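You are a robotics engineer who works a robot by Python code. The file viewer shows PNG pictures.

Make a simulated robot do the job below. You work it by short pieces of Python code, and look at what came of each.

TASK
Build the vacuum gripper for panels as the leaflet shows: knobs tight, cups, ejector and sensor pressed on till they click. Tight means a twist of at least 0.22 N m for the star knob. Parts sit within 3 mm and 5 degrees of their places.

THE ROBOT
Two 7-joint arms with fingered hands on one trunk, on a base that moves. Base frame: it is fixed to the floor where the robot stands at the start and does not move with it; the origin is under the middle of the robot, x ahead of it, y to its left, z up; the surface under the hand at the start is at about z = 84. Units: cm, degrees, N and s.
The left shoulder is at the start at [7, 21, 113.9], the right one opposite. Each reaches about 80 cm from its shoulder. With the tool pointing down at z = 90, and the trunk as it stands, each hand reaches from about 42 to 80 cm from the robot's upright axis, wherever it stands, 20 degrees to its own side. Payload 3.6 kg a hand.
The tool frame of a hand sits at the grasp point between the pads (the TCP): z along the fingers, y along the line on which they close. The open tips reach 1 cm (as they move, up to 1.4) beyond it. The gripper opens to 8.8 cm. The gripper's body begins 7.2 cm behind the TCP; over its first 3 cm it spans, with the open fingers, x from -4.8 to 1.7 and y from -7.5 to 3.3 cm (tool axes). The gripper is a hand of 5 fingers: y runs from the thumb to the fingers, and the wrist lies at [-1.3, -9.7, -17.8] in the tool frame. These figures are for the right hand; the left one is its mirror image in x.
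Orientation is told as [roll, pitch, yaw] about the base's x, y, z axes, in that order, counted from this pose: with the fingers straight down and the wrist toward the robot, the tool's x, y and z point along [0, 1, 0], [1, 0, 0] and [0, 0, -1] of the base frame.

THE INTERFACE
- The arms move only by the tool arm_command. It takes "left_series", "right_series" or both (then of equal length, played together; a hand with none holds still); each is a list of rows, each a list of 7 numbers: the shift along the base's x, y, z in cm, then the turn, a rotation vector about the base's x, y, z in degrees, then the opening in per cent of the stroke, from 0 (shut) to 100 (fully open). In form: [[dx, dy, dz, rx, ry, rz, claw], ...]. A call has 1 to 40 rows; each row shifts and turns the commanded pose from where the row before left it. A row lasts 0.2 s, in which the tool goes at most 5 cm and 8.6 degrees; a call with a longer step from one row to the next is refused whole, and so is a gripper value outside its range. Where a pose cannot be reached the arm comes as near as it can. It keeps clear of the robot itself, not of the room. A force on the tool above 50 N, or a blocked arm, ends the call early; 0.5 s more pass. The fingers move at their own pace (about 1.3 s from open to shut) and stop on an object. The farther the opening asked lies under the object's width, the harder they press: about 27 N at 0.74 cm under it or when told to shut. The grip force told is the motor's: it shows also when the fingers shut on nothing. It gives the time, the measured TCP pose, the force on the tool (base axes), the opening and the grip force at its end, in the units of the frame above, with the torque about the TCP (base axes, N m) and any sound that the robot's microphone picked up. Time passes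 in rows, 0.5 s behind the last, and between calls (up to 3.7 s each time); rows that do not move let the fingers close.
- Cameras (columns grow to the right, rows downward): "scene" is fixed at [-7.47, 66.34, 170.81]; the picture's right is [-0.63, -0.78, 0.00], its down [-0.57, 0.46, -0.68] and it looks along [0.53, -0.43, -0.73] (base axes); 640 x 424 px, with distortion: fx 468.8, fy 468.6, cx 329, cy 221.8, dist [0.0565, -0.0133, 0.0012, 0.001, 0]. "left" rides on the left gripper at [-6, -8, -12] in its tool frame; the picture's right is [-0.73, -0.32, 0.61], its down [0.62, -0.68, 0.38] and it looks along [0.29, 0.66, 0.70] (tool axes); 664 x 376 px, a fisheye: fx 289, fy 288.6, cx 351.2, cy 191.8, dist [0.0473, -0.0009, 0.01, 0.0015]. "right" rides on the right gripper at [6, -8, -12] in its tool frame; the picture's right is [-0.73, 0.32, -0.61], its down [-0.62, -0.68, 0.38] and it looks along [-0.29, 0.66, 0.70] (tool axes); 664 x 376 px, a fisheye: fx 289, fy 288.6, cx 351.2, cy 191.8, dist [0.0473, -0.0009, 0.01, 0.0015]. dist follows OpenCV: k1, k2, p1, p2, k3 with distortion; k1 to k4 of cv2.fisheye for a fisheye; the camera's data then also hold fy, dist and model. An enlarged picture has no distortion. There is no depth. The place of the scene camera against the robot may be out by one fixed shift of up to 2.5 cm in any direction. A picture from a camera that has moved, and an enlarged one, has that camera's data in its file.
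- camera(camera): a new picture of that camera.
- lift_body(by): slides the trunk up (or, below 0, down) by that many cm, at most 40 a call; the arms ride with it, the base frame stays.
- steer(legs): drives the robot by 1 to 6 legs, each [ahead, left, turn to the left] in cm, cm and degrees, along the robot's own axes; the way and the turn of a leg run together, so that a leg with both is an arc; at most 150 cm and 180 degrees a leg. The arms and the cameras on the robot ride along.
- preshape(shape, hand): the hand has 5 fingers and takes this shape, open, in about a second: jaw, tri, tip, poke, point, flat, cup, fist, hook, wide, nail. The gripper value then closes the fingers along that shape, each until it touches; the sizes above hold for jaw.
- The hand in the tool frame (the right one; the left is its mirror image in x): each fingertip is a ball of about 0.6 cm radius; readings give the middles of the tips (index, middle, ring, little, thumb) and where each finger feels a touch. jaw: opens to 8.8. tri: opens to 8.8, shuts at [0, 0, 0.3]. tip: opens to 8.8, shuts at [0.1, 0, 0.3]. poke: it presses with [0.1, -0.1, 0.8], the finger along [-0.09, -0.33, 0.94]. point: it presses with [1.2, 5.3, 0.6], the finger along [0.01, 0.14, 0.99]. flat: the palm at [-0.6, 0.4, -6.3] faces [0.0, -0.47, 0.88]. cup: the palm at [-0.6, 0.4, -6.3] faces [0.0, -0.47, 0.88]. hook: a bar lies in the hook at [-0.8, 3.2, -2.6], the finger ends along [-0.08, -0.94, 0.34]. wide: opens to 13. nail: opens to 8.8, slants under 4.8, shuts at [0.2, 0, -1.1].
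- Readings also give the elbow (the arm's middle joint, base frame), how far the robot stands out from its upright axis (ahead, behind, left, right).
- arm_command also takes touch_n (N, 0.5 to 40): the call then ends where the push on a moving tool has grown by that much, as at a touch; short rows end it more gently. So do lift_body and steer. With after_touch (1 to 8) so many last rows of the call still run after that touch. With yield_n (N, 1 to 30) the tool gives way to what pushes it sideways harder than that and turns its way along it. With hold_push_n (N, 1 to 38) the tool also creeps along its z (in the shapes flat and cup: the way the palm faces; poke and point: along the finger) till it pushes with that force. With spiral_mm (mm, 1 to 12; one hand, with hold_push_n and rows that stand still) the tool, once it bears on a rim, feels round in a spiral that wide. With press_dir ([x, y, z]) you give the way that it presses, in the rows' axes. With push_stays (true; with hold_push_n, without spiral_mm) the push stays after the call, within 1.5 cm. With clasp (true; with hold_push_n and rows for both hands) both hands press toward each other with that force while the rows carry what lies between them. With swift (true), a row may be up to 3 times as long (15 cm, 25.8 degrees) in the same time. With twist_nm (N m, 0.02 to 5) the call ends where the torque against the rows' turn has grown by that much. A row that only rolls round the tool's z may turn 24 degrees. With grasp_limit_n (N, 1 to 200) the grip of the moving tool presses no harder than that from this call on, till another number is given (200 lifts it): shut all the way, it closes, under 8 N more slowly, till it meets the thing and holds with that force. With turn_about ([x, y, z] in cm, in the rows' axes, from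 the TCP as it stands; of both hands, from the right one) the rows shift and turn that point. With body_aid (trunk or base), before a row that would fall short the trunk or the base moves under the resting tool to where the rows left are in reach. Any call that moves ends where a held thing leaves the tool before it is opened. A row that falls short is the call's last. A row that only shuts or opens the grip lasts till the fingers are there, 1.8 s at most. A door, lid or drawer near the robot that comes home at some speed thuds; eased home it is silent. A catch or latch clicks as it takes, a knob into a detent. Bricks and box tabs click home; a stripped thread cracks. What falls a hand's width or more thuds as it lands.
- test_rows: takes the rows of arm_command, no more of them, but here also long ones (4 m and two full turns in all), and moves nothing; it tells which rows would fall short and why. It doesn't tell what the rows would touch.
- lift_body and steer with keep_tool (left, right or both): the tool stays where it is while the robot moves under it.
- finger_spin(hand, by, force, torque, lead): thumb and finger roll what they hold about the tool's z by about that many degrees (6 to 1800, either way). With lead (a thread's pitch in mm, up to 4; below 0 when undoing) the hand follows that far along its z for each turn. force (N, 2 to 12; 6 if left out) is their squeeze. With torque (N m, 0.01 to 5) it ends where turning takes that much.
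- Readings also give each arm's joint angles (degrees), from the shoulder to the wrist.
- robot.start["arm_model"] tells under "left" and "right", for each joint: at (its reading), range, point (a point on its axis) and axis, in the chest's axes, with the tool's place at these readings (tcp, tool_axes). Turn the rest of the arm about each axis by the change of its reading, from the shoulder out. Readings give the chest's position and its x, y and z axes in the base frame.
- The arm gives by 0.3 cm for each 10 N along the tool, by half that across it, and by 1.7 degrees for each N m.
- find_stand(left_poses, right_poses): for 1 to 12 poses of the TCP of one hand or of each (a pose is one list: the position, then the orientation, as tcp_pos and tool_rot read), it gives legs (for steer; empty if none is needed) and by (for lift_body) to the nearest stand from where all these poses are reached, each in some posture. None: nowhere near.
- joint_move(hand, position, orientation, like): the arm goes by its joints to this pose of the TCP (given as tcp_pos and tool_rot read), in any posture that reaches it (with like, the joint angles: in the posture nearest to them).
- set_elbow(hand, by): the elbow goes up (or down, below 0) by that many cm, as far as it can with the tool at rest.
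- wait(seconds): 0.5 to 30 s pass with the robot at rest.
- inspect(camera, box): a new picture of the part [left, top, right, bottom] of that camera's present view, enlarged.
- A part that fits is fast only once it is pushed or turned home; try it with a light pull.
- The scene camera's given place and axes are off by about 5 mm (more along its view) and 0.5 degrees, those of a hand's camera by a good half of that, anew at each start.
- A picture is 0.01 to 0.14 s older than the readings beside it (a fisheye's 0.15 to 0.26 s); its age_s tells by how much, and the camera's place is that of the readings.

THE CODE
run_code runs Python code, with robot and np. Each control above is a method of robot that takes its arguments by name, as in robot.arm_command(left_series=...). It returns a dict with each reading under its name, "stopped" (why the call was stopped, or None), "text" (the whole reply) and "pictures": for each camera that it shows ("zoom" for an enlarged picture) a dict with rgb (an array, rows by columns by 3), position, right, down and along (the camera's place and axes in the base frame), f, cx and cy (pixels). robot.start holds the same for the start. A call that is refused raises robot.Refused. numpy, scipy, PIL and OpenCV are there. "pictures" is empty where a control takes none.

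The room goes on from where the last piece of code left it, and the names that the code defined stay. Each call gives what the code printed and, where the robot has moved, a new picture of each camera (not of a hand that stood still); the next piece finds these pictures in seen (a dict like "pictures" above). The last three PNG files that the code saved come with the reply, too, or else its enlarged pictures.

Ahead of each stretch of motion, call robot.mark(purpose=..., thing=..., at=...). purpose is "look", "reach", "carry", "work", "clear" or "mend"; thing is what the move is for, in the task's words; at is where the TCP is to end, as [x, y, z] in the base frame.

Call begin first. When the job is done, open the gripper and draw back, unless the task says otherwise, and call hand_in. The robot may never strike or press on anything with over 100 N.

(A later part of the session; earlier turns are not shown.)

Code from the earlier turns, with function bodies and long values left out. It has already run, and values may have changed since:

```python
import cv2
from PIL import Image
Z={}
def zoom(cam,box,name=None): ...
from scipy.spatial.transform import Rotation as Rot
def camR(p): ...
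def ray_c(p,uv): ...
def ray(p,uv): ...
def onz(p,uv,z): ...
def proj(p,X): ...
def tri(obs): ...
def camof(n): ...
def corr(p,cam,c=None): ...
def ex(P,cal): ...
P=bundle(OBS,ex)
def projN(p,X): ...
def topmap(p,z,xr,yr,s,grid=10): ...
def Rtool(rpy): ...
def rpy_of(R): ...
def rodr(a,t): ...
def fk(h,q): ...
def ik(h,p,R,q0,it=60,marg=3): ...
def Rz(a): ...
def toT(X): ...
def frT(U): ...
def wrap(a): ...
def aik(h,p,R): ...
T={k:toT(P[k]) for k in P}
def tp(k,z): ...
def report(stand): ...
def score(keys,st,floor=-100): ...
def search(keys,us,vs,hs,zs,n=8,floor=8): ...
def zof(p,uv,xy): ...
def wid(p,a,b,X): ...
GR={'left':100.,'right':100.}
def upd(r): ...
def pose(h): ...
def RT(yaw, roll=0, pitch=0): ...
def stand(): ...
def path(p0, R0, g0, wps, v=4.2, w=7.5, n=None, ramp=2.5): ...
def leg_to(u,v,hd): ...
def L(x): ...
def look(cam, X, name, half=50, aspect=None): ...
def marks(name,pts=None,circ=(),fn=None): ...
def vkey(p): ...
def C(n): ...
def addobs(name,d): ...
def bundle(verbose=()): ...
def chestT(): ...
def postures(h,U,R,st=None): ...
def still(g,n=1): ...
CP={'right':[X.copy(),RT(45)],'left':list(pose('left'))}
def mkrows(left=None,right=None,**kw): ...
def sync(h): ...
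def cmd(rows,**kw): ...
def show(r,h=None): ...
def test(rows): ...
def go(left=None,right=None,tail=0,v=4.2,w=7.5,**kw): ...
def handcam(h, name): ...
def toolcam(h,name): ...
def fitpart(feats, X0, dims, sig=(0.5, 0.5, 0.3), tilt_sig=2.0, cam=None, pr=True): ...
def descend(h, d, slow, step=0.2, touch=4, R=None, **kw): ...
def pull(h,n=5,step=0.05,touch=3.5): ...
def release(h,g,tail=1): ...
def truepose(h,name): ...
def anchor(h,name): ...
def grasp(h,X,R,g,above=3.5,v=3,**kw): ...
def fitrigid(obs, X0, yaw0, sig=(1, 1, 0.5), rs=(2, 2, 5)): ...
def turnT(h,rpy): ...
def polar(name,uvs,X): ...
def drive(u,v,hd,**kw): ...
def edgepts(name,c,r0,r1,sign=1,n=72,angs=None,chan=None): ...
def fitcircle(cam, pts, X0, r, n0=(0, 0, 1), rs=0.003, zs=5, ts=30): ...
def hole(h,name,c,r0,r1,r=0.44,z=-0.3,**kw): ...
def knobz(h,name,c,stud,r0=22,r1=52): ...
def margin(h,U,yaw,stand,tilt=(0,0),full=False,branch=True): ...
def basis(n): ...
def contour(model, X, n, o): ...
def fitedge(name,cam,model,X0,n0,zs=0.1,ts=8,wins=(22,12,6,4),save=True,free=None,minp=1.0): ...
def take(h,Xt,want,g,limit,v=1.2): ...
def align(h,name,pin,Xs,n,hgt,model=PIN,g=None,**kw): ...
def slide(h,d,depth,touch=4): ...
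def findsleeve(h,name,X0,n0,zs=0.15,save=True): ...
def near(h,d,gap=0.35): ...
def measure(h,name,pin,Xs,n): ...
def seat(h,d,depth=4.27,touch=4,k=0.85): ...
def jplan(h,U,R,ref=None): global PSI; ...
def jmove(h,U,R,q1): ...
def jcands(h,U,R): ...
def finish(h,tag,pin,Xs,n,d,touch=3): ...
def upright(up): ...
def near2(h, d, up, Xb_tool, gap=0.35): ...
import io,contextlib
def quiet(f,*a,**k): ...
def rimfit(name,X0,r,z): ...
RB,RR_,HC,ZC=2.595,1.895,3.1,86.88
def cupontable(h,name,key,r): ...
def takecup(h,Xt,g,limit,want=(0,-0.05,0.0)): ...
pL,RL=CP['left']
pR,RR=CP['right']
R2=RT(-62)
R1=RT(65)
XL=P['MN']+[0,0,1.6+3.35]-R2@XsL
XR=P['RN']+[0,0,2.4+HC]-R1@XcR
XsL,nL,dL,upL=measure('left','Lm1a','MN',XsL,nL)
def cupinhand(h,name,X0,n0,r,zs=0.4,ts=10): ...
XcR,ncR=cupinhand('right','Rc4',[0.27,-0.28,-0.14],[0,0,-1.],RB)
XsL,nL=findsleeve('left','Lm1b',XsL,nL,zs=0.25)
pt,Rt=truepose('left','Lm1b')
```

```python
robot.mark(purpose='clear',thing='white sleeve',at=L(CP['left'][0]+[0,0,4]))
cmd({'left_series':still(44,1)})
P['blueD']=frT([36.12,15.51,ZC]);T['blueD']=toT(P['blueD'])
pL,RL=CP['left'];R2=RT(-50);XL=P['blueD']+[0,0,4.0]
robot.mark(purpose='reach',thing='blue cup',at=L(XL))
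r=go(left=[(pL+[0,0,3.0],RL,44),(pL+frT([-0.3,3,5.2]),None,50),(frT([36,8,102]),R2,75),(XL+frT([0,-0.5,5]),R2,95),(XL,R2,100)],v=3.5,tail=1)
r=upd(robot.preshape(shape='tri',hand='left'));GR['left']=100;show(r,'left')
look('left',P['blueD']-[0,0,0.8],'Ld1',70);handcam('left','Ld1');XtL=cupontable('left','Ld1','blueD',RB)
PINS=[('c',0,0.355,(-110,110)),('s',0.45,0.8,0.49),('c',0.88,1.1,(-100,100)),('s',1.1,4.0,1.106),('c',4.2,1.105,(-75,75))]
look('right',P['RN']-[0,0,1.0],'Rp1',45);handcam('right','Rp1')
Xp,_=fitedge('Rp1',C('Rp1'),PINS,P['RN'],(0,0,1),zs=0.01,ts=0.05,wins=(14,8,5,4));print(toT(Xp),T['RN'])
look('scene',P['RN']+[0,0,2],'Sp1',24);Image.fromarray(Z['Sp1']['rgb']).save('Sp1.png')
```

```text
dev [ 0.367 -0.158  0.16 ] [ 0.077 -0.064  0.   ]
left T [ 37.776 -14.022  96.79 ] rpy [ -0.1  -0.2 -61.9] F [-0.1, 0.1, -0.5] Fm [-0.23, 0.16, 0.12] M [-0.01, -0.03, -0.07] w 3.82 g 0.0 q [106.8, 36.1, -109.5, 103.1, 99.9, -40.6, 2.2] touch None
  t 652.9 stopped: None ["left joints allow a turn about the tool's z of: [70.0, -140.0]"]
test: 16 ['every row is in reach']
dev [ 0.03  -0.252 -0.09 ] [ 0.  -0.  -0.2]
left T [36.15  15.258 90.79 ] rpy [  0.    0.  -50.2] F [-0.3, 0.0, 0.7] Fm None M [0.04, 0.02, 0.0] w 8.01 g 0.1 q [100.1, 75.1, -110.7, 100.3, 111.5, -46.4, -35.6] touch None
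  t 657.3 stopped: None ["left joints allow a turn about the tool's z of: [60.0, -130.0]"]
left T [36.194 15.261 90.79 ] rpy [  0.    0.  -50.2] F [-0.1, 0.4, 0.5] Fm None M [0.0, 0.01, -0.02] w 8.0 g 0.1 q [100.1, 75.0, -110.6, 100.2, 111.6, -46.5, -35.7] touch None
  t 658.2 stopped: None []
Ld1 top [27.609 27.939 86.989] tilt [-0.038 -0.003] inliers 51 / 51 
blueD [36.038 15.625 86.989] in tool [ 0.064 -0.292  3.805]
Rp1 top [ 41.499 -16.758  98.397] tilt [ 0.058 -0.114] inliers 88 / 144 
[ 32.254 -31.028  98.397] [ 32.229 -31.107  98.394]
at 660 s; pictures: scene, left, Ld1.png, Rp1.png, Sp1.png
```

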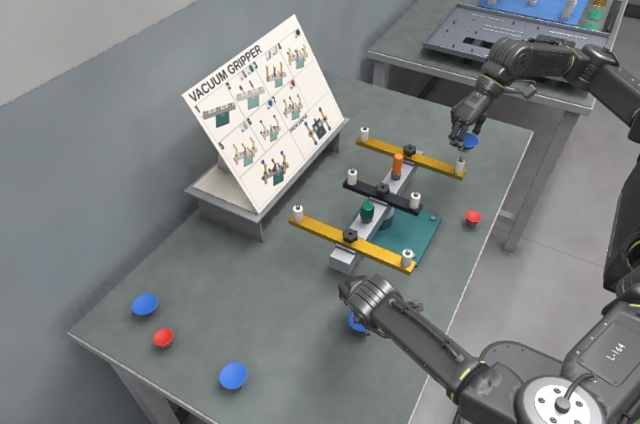

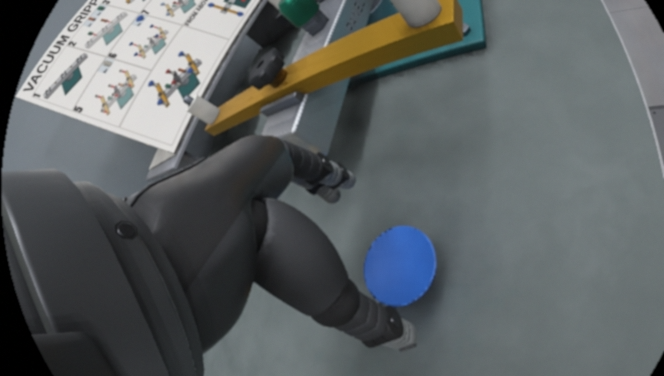

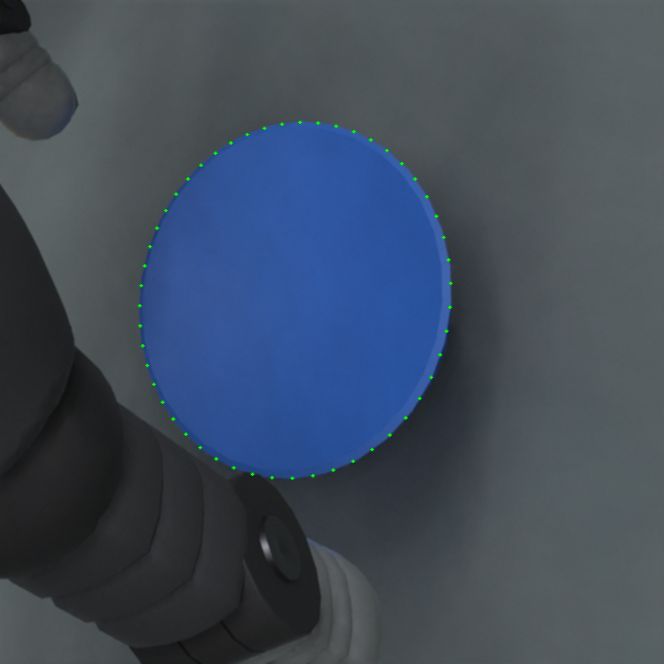

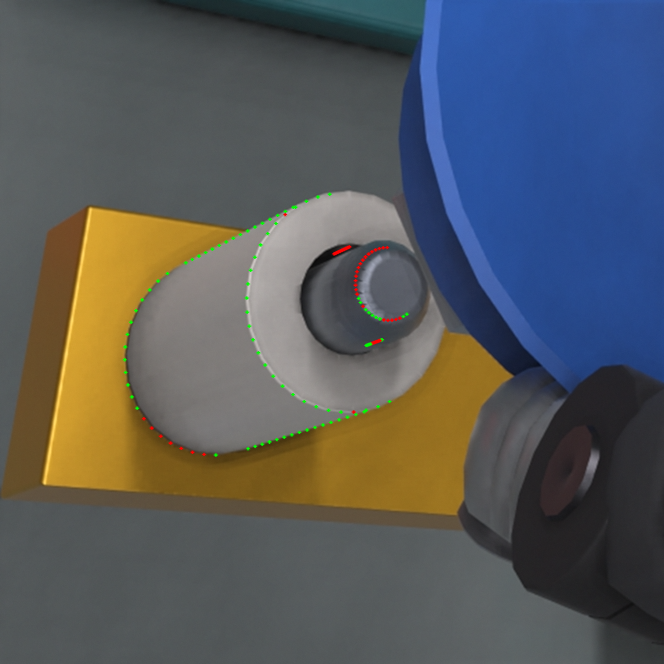

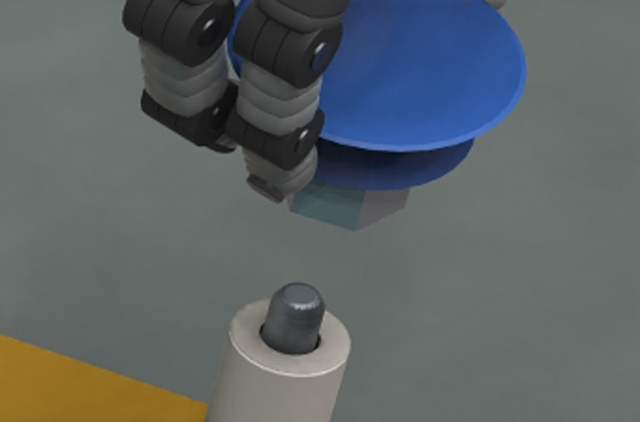

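```python
PTOP=[('c',0,0.33,(0,360)),('c',0.12,0.455,(110,250)),('s',0.45,0.8,0.49)]
Xp,_=fitedge('Rp1',C('Rp1'),PTOP,onz(C('Rp1'),(391,286),98.39),(0,0,1),zs=0.01,ts=0.05,wins=(6,4,3),free=0.05);print('pin',toT(Xp),T['RN'])
look('right',pose('right')[0]-[0,0,0.5],'Rc5',70);handcam('right','Rc5')
XcR,ncR=cupinhand('right','Rc5',XcR,ncR,RB)
pt,Rt=truepose('right','Rc5');top=pt+Rt@XcR;up=Rt@ncR;foot=top-HC*up;print('foot',toT(foot),'lean',np.degrees(toT(up))[:2],'move',toT(Xp-foot))
look('scene',P['RN']+[0,0,3.2],'Sp1',27);cs=C('Sp1')
Xq,_=fitedge('Sp1',cs,PINS[2:4],P['RN'],(0,0,1),zs=0.01,ts=0.05,wins=(14,8,5,4),save=False)
Xr,nr=fitedge('Sp1',cs,[('c',0,RB,(0,360))],top+Xq-Xp,up,zs=0.01,ts=3,wins=(20,10,5,4))
print('scene: pin',toT(Xq),'rim',toT(Xr),'lean',np.degrees(toT(nr))[:2],'move',toT(Xq-(Xr-HC*nr)))
im=np.array(Image.open('Sp1.png'));a_,b_=basis(nr)
for t_ in np.linspace(0,2*np.pi,60): 
    q=projN(cs,(Xr-HC*nr+1.27*(np.cos(t_)*a_+np.sin(t_)*b_))[None])[0];cv2.circle(im,(int(round(q[0])),int(round(q[1]))),1,(255,255,0),-1)
Image.fromarray(im).resize((1280,844)).save('Sp1.png')
```

```text
Rp1 top [ 41.545 -16.782  98.39 ] tilt [ 0.006 -0.001] inliers 88 / 103 [0.007 0.04  0.013]
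pin [ 32.287 -31.066  98.39 ] [ 32.229 -31.107  98.394]
Rc5 top [ 0.374 -0.323 -0.441] tilt [1.354 2.626] inliers 60 / 102 
cup foot in tool [ 0.301 -0.465  2.655]
foot [ 32.017 -31.031 101.185] lean [-0.009  2.932] move [ 0.271 -0.036 -2.795]
Sp1 top [ 41.409 -16.701  98.394] tilt [-0.001 -0.002] inliers 38 / 60 
Sp1 top [ 41.179 -16.464 104.285] tilt [-0.906  3.007] inliers 37 / 51 
scene: pin [ 32.192 -30.941  98.394] rim [ 32.067 -30.635 104.285] lean [0.281 3.128] move [ 0.14  -0.137 -2.796]
at 664 s; pictures: Rp1.png, Rc5.png, Sp1.png
```

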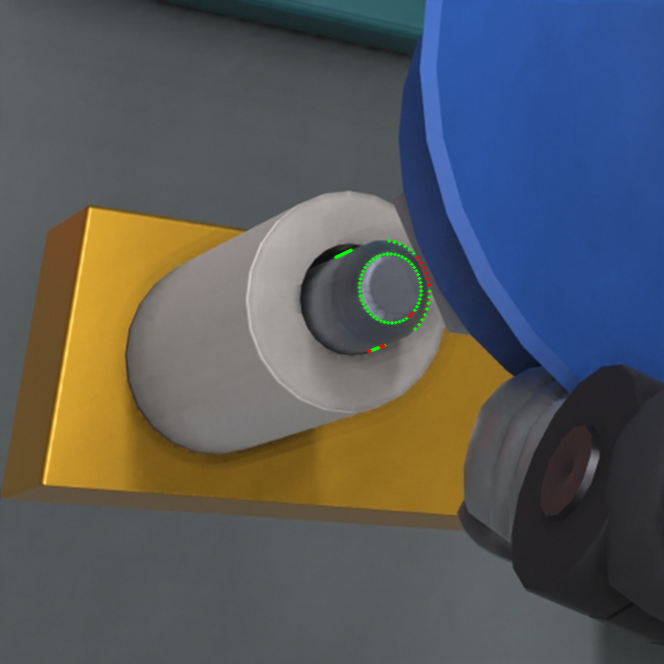

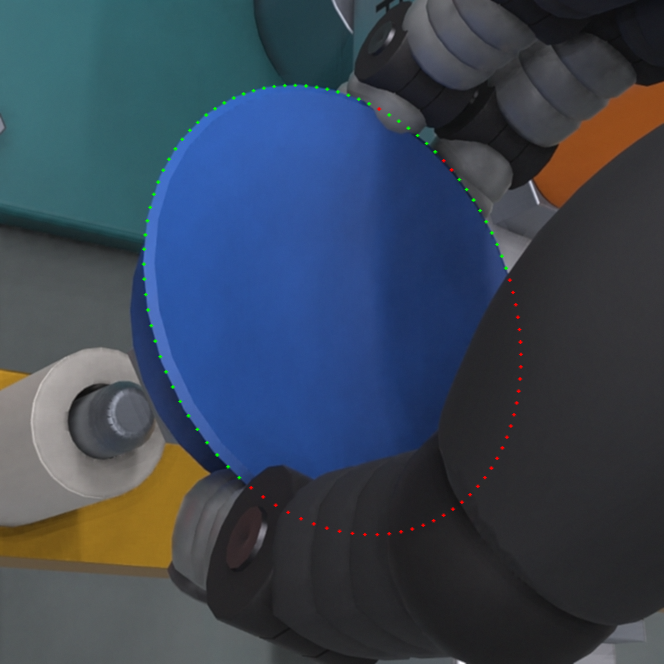

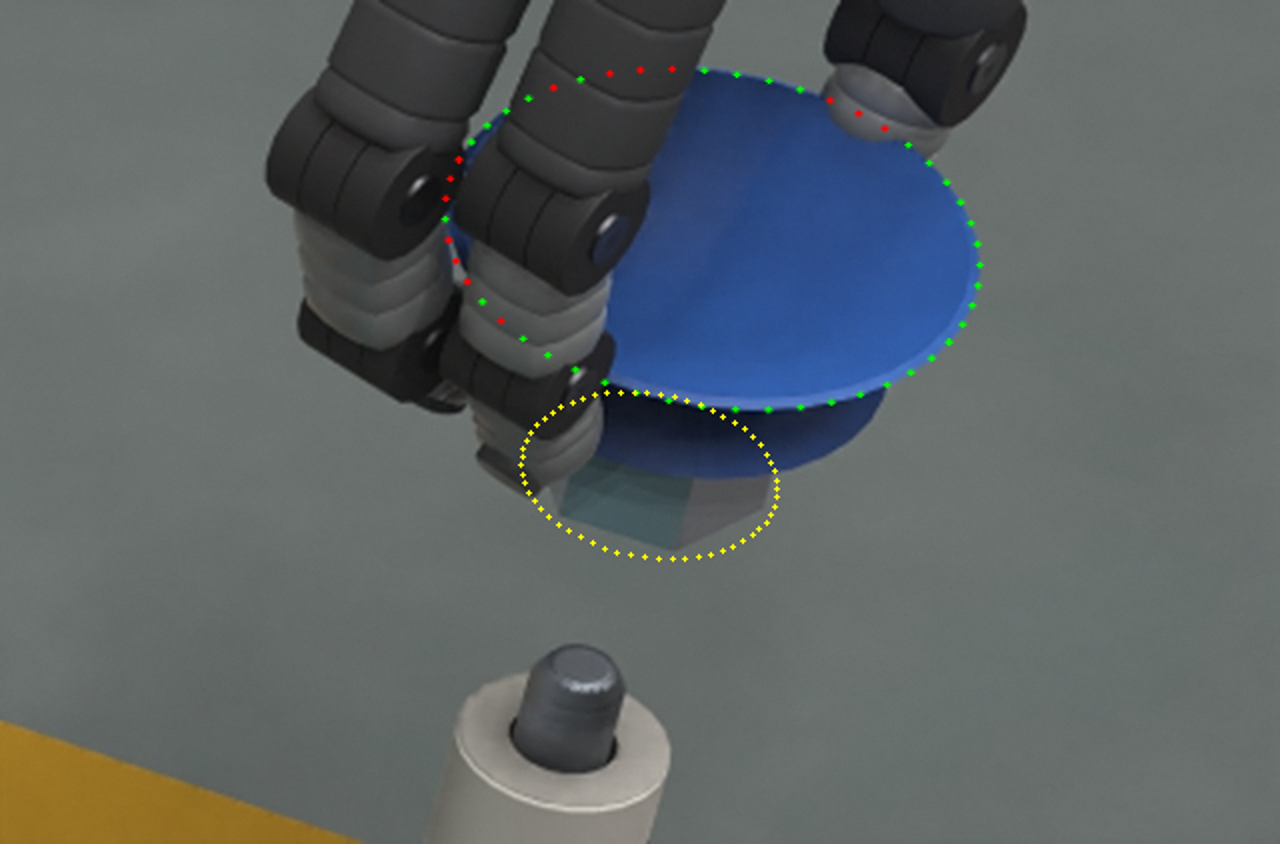

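```python
RBH=2.61
SLVB=[('s',2.2,4.0,1.106),('c',4.2,1.105,(-75,75))]
def cupmeasure(h,tag,pin,Xc,nc,r,rs,pinpos=None,scene=True):
    c=h[0].upper();look(h,pose(h)[0]-[0,0,1.8],c+tag,85);handcam(h,c+tag)
    Xc,nc=cupinhand(h,c+tag,Xc,nc,r);a=np.array(Image.open(c+tag+'.png'))
    Xp,_=fitedge(c+tag,C(c+tag),SLVB,P[pin],(0,0,1),zs=0.01,ts=0.05,wins=(10,6,4));b=np.array(Image.open(c+tag+'.png'));m=(b!=Z[c+tag]['rgb']).any(2);a[m]=b[m];Image.fromarray(a).save(c+tag+'.png')
    pt,Rt=truepose(h,c+tag);top=pt+Rt@Xc;up=Rt@nc;foot=top-HC*up
    print('hand cam: sleeve',toT(Xp),'known',T[pin],'rim',toT(top),'foot',toT(foot),'lean',np.degrees(toT(up))[:2],'move to sleeve',toT(Xp-foot),'' if pinpos is None else ('move to pin',toT(pinpos-foot)))
    if scene:
        look('scene',P[pin]+[0,0,1.0],'S'+tag,27);cs=C('S'+tag)
        Xq,_=fitedge('S'+tag,cs,SLVB,P[pin],(0,0,1),zs=0.01,ts=0.05,wins=(14,8,5,4));a=np.array(Image.open('S'+tag+'.png'))
        Xr,nr=fitedge('S'+tag,cs,[('c',0,rs,(0,360))],top+Xq-Xp,up,zs=0.01,ts=3,wins=(20,10,5,4));b=np.array(Image.open('S'+tag+'.png'));m=(b!=Z['S'+tag]['rgb']).any(2);a[m]=b[m];Image.fromarray(a).resize((1280,844)).save('S'+tag+'.png')
        print('scene: sleeve',toT(Xq),'rim',toT(Xr),'lean',np.degrees(toT(nr))[:2],'move',toT(Xq-(Xr-HC*nr)))
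    return Xc,nc,(Xp if pinpos is None else pinpos)-foot,up
XcR,ncR=quiet(cupinhand,'right','Rc5',XcR,ncR,RBH);pt,Rt=truepose('right','Rc5');up=Rt@ncR;foot=pt+Rt@XcR-HC*up;XpRN=Xp.copy();d=XpRN-foot;print(XcR,toT(d),np.degrees(toT(up)))
robot.mark(purpose='carry',thing='blue cup',at=L(P['RN']+[0,0,HC-0.3+0.4]))
near2('right',d,up,XcR-HC*ncR,gap=0.4)
XcR,ncR,dR,upR=cupmeasure('right','c6','RN',XcR,ncR,RBH,RB,XpRN)
```

```text
[ 0.343 -0.28  -0.377] [ 0.224 -0.06  -2.731] [-0.007  2.944 57.22 ]
test: 8 ['every row is in reach']
dev [-0.129  0.052  0.038] [ 0.028 -0.103  0.199]
right T [ 32.675 -31.08  101.45 ] rpy [ 1.2 -2.7 65.2] F [0.3, 0.1, -0.3] Fm None M [-0.04, -0.02, 0.03] w 3.7 g 8.1 q [79.2, 58.4, -66.6, 115.5, 98.1, -66.0, -9.3] touch [[0.71, 1.96, -0.01], [-0.61, 1.71, 0.14], None, None, [0.08, -2.77, -0.55]]
  t 666.3 stopped: None ["right joints allow a turn about the tool's z of: [160.0, -70.0]"]
Rc6 top [ 0.28  -0.249 -0.322] tilt [1.522 2.311] inliers 61 / 102 
cup foot in tool [ 0.197 -0.374  2.774]
Rc6 top [ 41.4   -16.76   98.396] tilt [ 0.009 -0.009] inliers 53 / 53 
hand cam: sleeve [ 32.161 -30.992  98.396] known [ 32.229 -31.107  98.394] rim [ 32.196 -31.123 101.769] foot [ 32.22  -31.115  98.669] lean [-0.439 -0.156] move to sleeve [-0.059  0.123 -0.273] ('move to pin', array([ 0.067,  0.048, -0.279]))
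Sc6 top [ 41.496 -16.851  98.394] tilt [-0.003 -0.001] inliers 37 / 53 
Sc6 top [ 41.495 -16.95  101.766] tilt [-0.662  0.157] inliers 41 / 51 
scene: sleeve [ 32.216 -31.112  98.394] rim [ 32.178 -31.204 101.766] lean [-0.555  0.392] move [ 0.008  0.113 -0.273]
at 668 s; pictures: scene, right, Rc5.png, Rc6.png, Sc6.png
```

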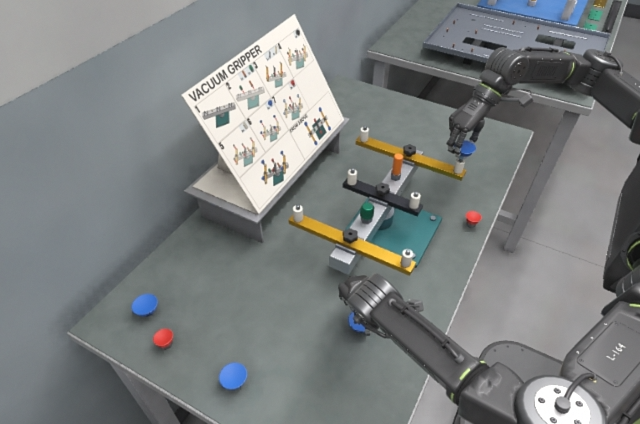

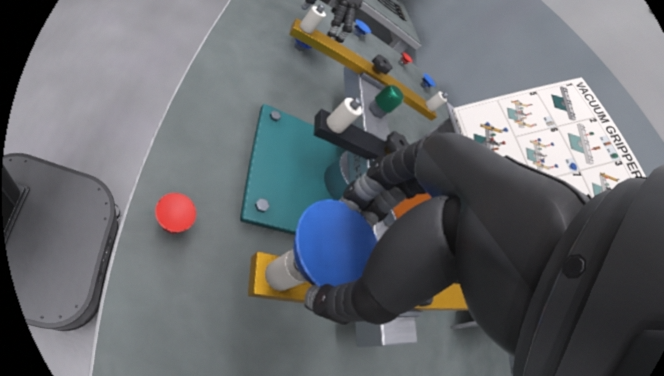

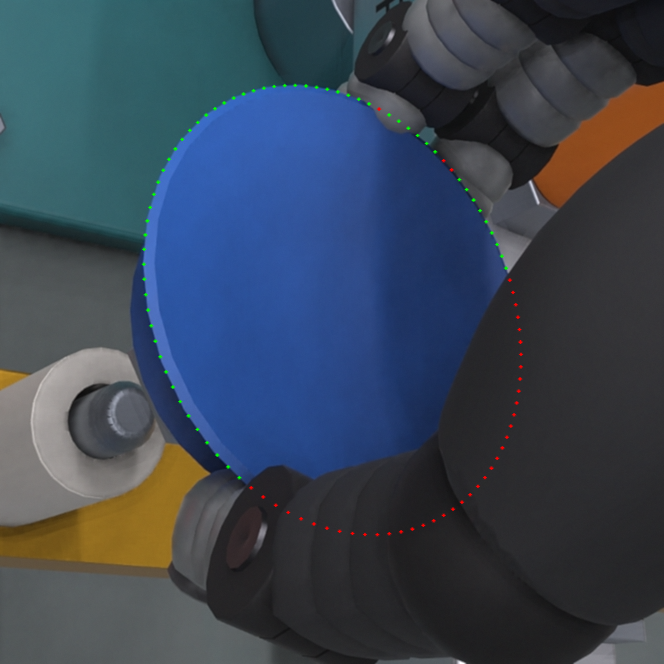

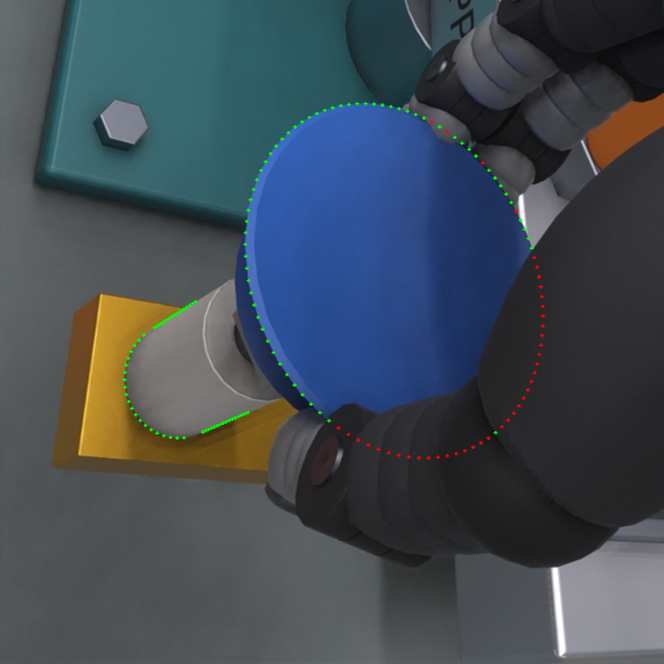

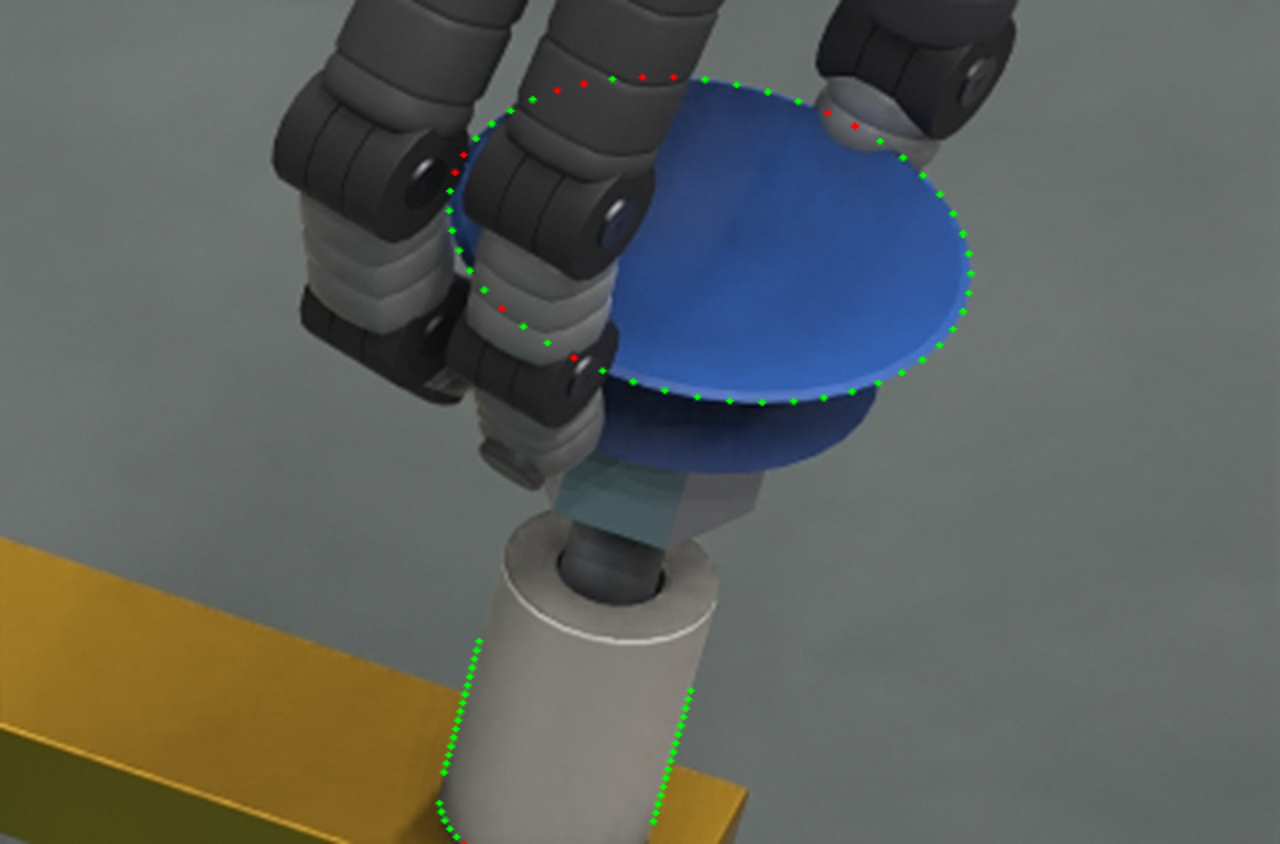

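```python
def presscup(h,d,n=10,step=0.15,touch=5,k=0.85):
    g=GR[h];rows={h+'_series':[L([d[0]*k,d[1]*k,0,0,0,0,g])]+still(g,1)+[[0,0,-step,0,0,0,g]]*n}
    z0=pose(h)[0][2];r=cmd(rows,touch_n=touch);print('hand went past the tip by',round(z0-r[h+'_tcp_pos'][2]+d[2],2));return r
robot.mark(purpose='work',thing='blue cup',at=L(pose('right')[0]-[0,0,1.15]))
r=presscup('right',frT([0.0,0.08,-0.28]))
XcR,ncR,dR,upR=cupmeasure('right','c7','RN',XcR,ncR,RBH,RB,XpRN)
```

```text
dev [-0.072  0.18  -0.031] [ 0.021 -0.077  0.05 ]
right T [ 32.694 -30.872  99.89 ] rpy [ 1.2 -2.7 65.1] F [0.2, -1.0, -0.1] Fm None M [-0.02, -0.01, 0.01] w 3.26 g 8.1 q [77.4, 58.5, -67.3, 115.6, 96.7, -64.5, -9.8] touch [[0.66, 1.71, 0.1], [-0.49, 1.46, 0.05], None, None, [0.12, -2.34, -0.32]]
  t 671.2 stopped: None ["right joints allow a turn about the tool's z of: [160.0, -70.0]"]
hand went past the tip by 1.28
Rc7 top [ 0.49  -0.18  -0.843] tilt [3.622 2.341] inliers 57 / 102 
cup foot in tool [ 0.294 -0.307  2.249]
Rc7 top [ 41.487 -16.795  98.394] tilt [ 0.011 -0.008] inliers 50 / 53 
hand cam: sleeve [ 32.229 -31.057  98.394] known [ 32.229 -31.107  98.394] rim [ 32.205 -30.948 100.768] foot [ 32.335 -30.988  97.671] lean [-2.402  0.733] move to sleeve [-0.106 -0.069  0.723] ('move to pin', array([-0.047, -0.078,  0.719]))
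Sc7 top [ 41.505 -16.88   98.394] tilt [-0.003 -0.002] inliers 37 / 53 
Sc7 top [ 41.5   -17.    100.768] tilt [-1.973  0.558] inliers 31 / 51 
scene: sleeve [ 32.214 -31.143  98.394] rim [ 32.164 -31.252 100.768] lean [-1.623  1.254] move [-0.038  0.177  0.724]
at 673 s; pictures: scene, right, Rc7.png, Sc7.png
```

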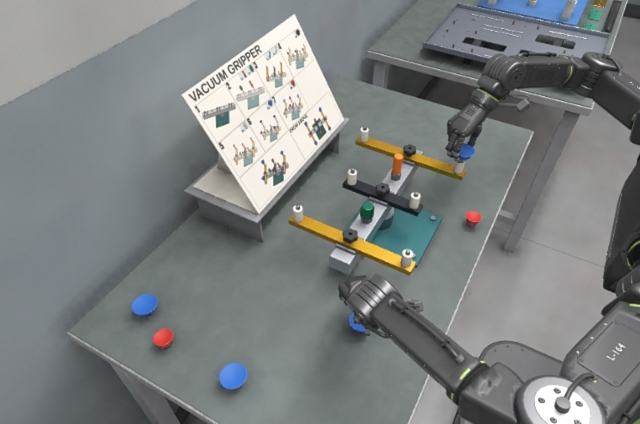

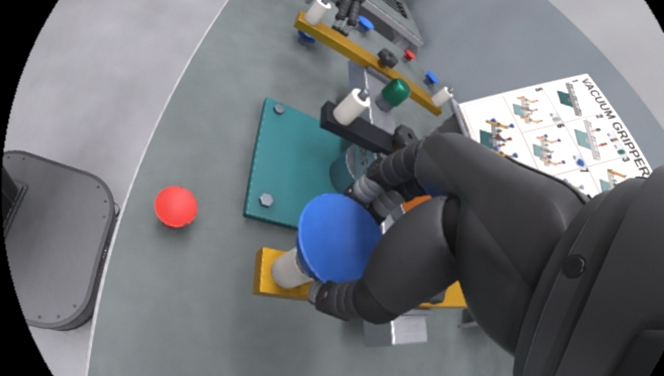

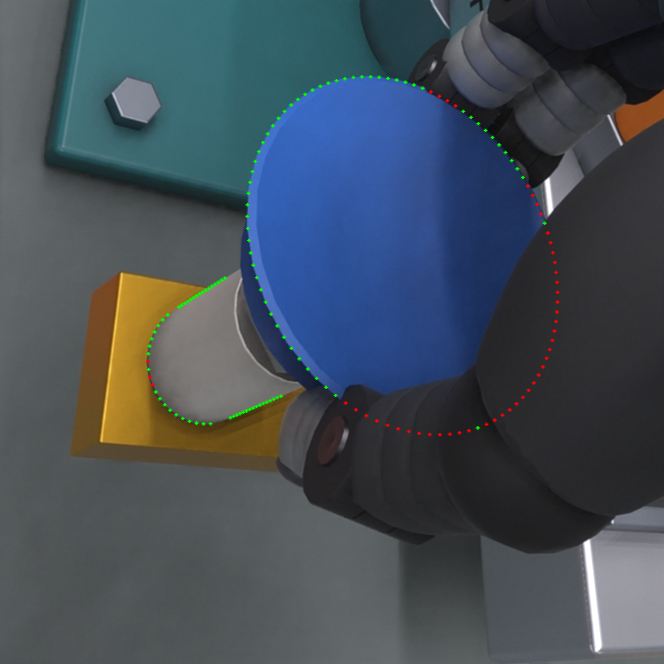

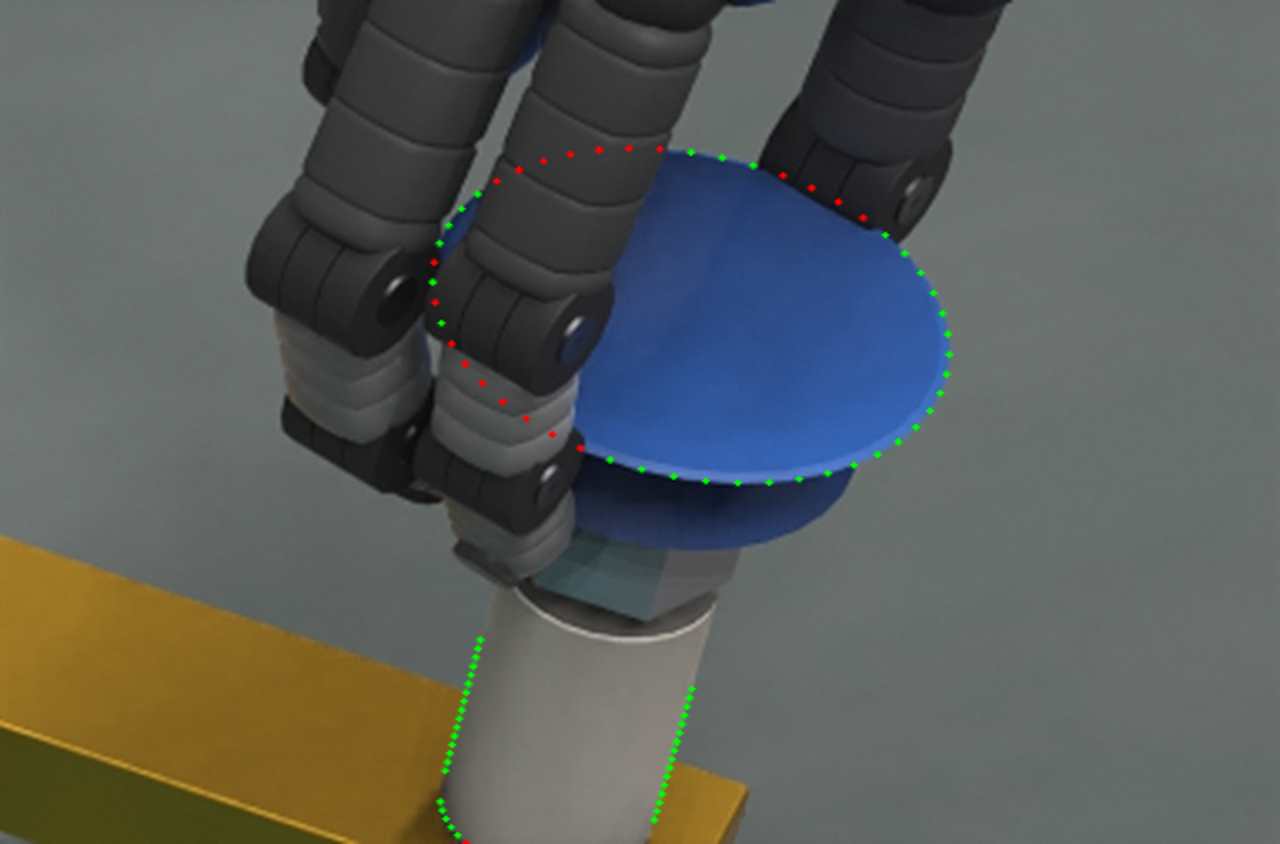

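```python
robot.mark(purpose='work',thing='blue cup',at=L(pose('right')[0]-[0,0,0.4]))
dd=frT([0,-0.1,0])
r=cmd({'right_series':[L([dd[0],dd[1],0,0,0,0,0])]+still(0,2)+[[0,0,-0.1,0,0,0,0]]*5},grasp_limit_n=26,touch_n=9);print(r['right_fingertips'])
XcR,ncR,dR,upR=cupmeasure('right','c8','RN',XcR,ncR,RBH,RB,XpRN)
```

```text
dev [ 0.094 -0.086  0.017] [ 0.115 -0.063 -0.063]
right T [ 32.846 -31.192  99.43 ] rpy [ 1.2 -2.8 65. ] F [3.8, -1.7, 2.4] Fm None M [0.02, 0.07, -0.08] w 2.8 g 26.2 q [76.7, 58.9, -67.3, 115.7, 96.5, -63.9, -10.2] touch [[0.81, 1.67, 0.11], [-0.69, 1.36, 0.07], None, None, [0.14, -2.59, -1.48]]
  t 675.6 stopped: None ["right joints allow a turn about the tool's z of: [160.0, -80.0]", 'heard: snap']
[[0.86, 1.8, 0.31], [-0.88, 1.42, 0.17], [-2.15, -0.4, -5.46], [-3.09, -0.51, -5.86], [-0.02, -2.41, 0.17]]
Rc8 top [ 0.541 -0.131 -1.11 ] tilt [1.169 2.67 ] inliers 64 / 102 
cup foot in tool [ 0.478 -0.276  1.986]
Rc8 top [ 41.49  -16.723  98.396] tilt [ 0.015 -0.011] inliers 52 / 53 
hand cam: sleeve [ 32.258 -30.992  98.396] known [ 32.229 -31.107  98.394] rim [ 32.274 -31.073 100.687] foot [ 32.269 -31.061  97.587] lean [ 0.089 -0.212] move to sleeve [-0.011  0.069  0.809] ('move to pin', array([ 0.018, -0.005,  0.803]))
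Sc8 top [ 41.504 -16.885  98.394] tilt [-0.005 -0.003] inliers 37 / 53 
Sc8 top [ 41.479 -16.808 100.685] tilt [0.318 0.045] inliers 35 / 51 
scene: sleeve [ 32.211 -31.147  98.394] rim [ 32.217 -31.066 100.685] lean [ 0.312 -0.076] move [ 0.011 -0.085  0.809]
at 678 s; pictures: scene, right, Rc8.png, Sc8.png
```

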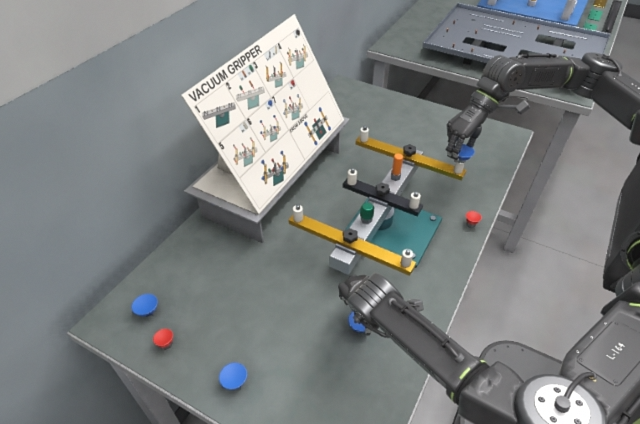

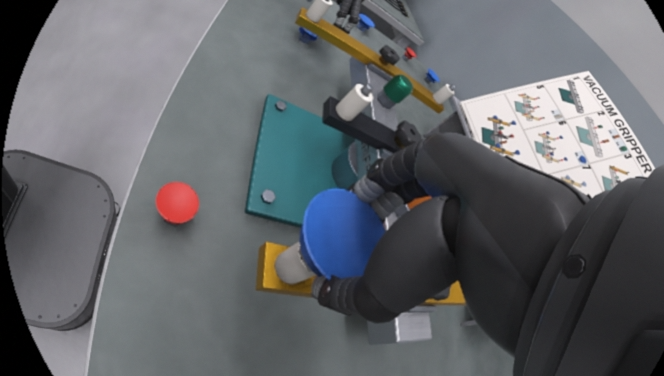

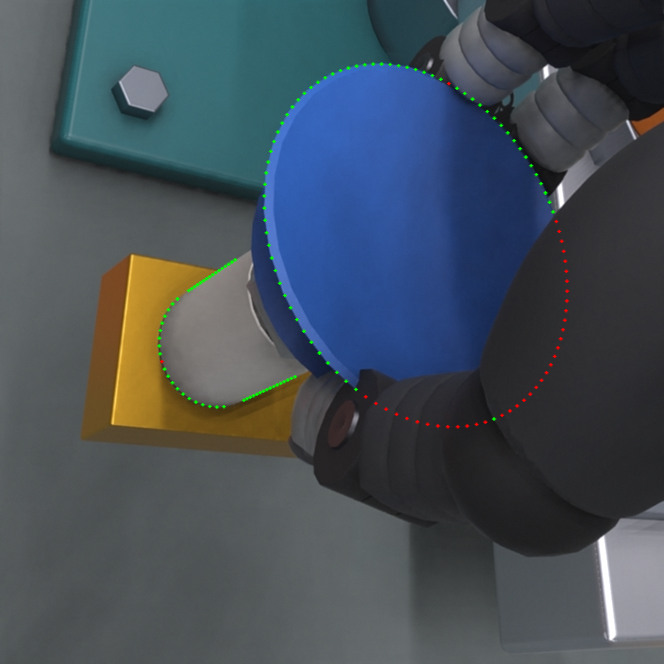

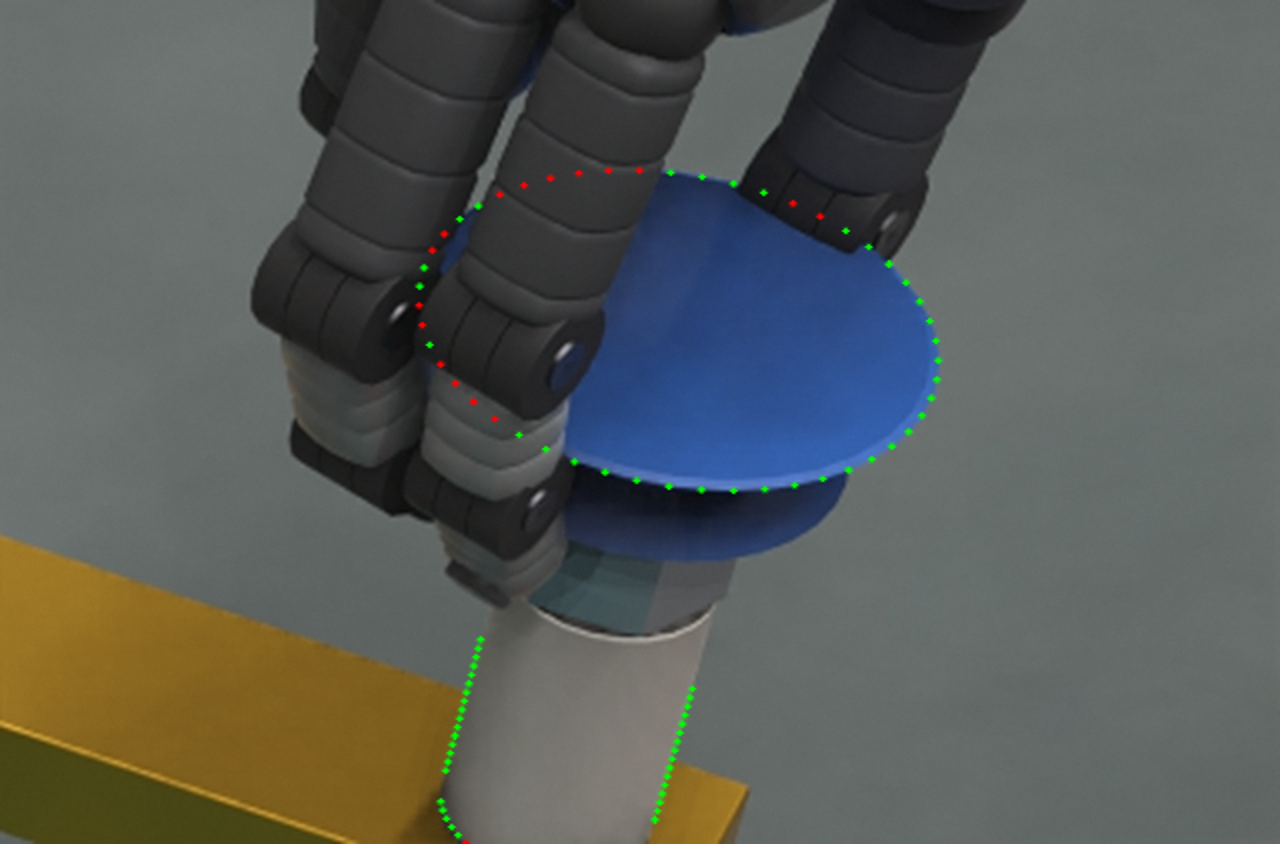

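```python
robot.mark(purpose='work',thing='blue cup',at=L(pose('right')[0]+[0,0,0.2]))
r=pull('right',n=7,touch=5.5)
XcR,ncR,dR,upR=cupmeasure('right','c9','RN',XcR,ncR,RBH,RB,XpRN)
```

```text
resync [-0.004 -0.089 -0.318] [-0.291  0.373 -0.129]
right T [ 32.772 -31.216  99.45 ] rpy [ 1.6 -2.4 64.9] F [2.2, -2.5, -1.3] Fm None M [0.0, 0.0, -0.03] w 2.78 g 26.1 q [76.7, 58.7, -67.3, 115.6, 96.5, -64.3, -10.0] touch [[0.63, 1.8, 0.01], [-0.53, 1.37, 0.02], None, None, [0.0, -2.6, -1.52]]
  t 679.8 stopped: stopped in row 8 (right hand): the force on the tool changed by as much as was asked; the commanded pose now lies on the row's line, as far along as the tool got ["right joints allow a turn about the tool's z of: [160.0, -80.0]", "stopped in row 8 (right hand): the force on the tool changed by as much as was asked; the commanded pose now lies on the row's line, as far along as the tool got"]
rose 0.02
Rc9 top [ 0.522 -0.109 -1.206] tilt [1.086 2.379] inliers 61 / 102 
cup foot in tool [ 0.463 -0.238  1.891]
Rc9 top [ 41.511 -16.912  98.396] tilt [ 0.011 -0.009] inliers 52 / 53 
hand cam: sleeve [ 32.207 -31.175  98.396] known [ 32.229 -31.107  98.394] rim [ 32.209 -31.254 100.68 ] foot [ 32.194 -31.243  97.58 ] lean [ 0.277 -0.193] move to sleeve [0.014 0.068 0.817] ('move to pin', array([0.094, 0.177, 0.81 ]))
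Sc9 top [ 41.507 -16.886  98.394] tilt [-0.002 -0.001] inliers 34 / 53 
Sc9 top [ 41.498 -16.838 100.678] tilt [-0.295 -0.041] inliers 36 / 51 
scene: sleeve [ 32.213 -31.149  98.394] rim [ 32.223 -31.101 100.678] lean [-0.289  0.072] move [-0.026 -0.045  0.816]
at 682 s; pictures: scene, Rc9.png, Sc9.png
```

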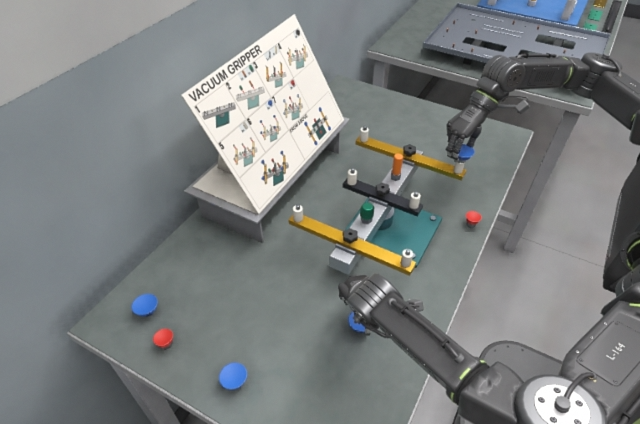

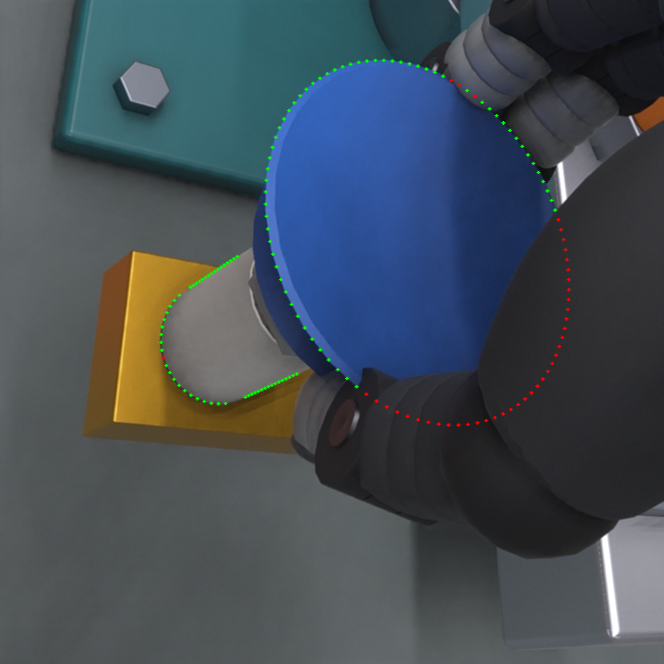

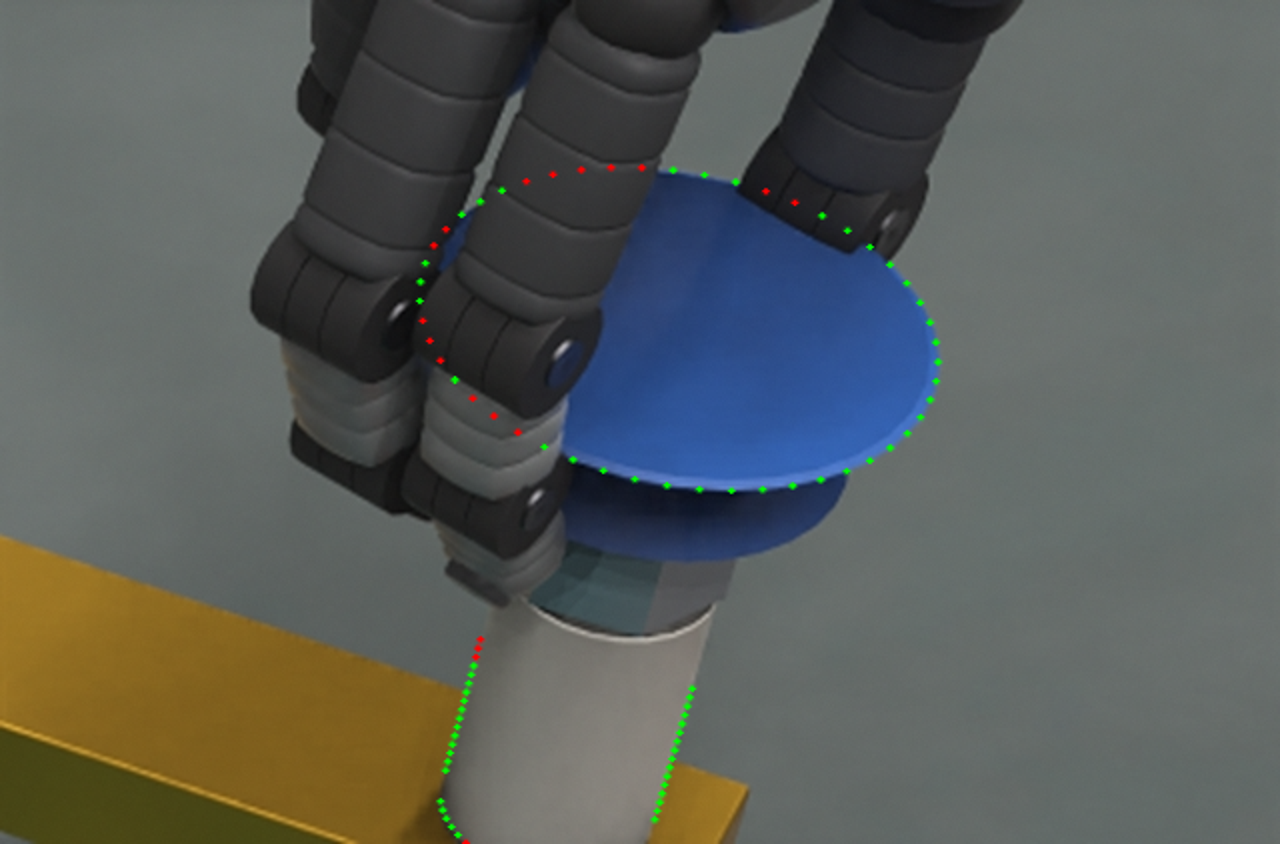

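```python
robot.mark(purpose='clear',thing='blue cup',at=L(frT([27,-54,106])))
cmd({'right_series':still(80,1)},grasp_limit_n=12)
pR,RR=CP['right']
go(right=[(pR+[0,0,3.0],None,82),(pR+frT([-1,-5,6.0]),RT(62),82),(frT([27,-54,106]),RT(50),82)],v=3.5)
XtL=cupontable('left','Ld1','blueD',RBH)
robot.mark(purpose='reach',thing='blue cup',at=L(P['blueD']))
takecup('left',XtL,76,12,want=(-0.12,-0.15,-0.05))
look('left',pose('left')[0],'Ld2',75);handcam('left','Ld2')
XcL,ncL=cupinhand('left','Ld2',[-0.2,-0.25,-0.1],[0,0,-1.],RBH)
```

```text
dev [-0.096  0.136  0.11 ] [ 0.089 -0.205  0.091]
right T [ 32.675 -31.08   99.56 ] rpy [ 1.4 -2.5 65. ] F [0.6, 0.9, 0.0] Fm [1.26, -0.08, -0.09] M [0.0, 0.04, -0.01] w 6.97 g 0.2 q [76.8, 58.6, -67.3, 115.6, 96.5, -64.3, -10.0] touch None
  t 683.6 stopped: None ["right joints allow a turn about the tool's z of: [160.0, -80.0]"]
test: 11 ['every row is in reach']
dev [-0.104 -0.063  0.05 ] [ 0.002 -0.316  0.2  ]
right T [ 26.896 -54.063 106.05 ] rpy [-0.3 -0.1 50.2] F [-0.9, 0.1, -1.6] Fm None M [-0.02, -0.03, 0.02] w 7.08 g 0.0 q [79.6, 93.0, -61.1, 111.7, 115.6, -74.4, -30.0] touch None
  t 686.6 stopped: None ["right joints allow a turn about the tool's z of: [60.0, -10.0]"]
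Ld1 top [27.653 27.946 86.919] tilt [-0.023 -0.002] inliers 51 / 51 
blueD [36.081 15.615 86.919] in tool [ 0.091 -0.257  3.874]
move [ 0.093  0.218 -3.924]
test: 8 ['every row is in reach']
dev [ 0.041 -0.128 -0.134] [ 0.   -0.   -0.15]
left T [36.262 15.536 86.8  ] rpy [  0.    0.  -50.2] F [0.5, -0.7, 1.0] Fm [0.03, -0.03, -0.15] M [0.0, -0.02, -0.01] w 4.94 g 12.4 q [94.1, 73.4, -111.3, 97.8, 112.4, -40.8, -39.5] touch [None, [0.71, 2.28, 0.25], None, None, [-0.1, -2.35, -0.27]]
  t 690.3 stopped: None ["left joints allow a turn about the tool's z of: [60.0, -150.0]"]
[[-0.67, 3.36, 0.54], [0.72, 2.65, 0.43], [2.14, -0.59, -5.18], [2.97, -0.7, -5.64], [0.0, -2.63, 0.16]]
Ld2 top [-0.098  0.129 -0.181] tilt [-0.845  1.942] inliers 59 / 102 
cup foot in tool [-0.053  0.024  2.917]
at 690 s; pictures: scene, right, left, Ld1.png, Ld2.png
```

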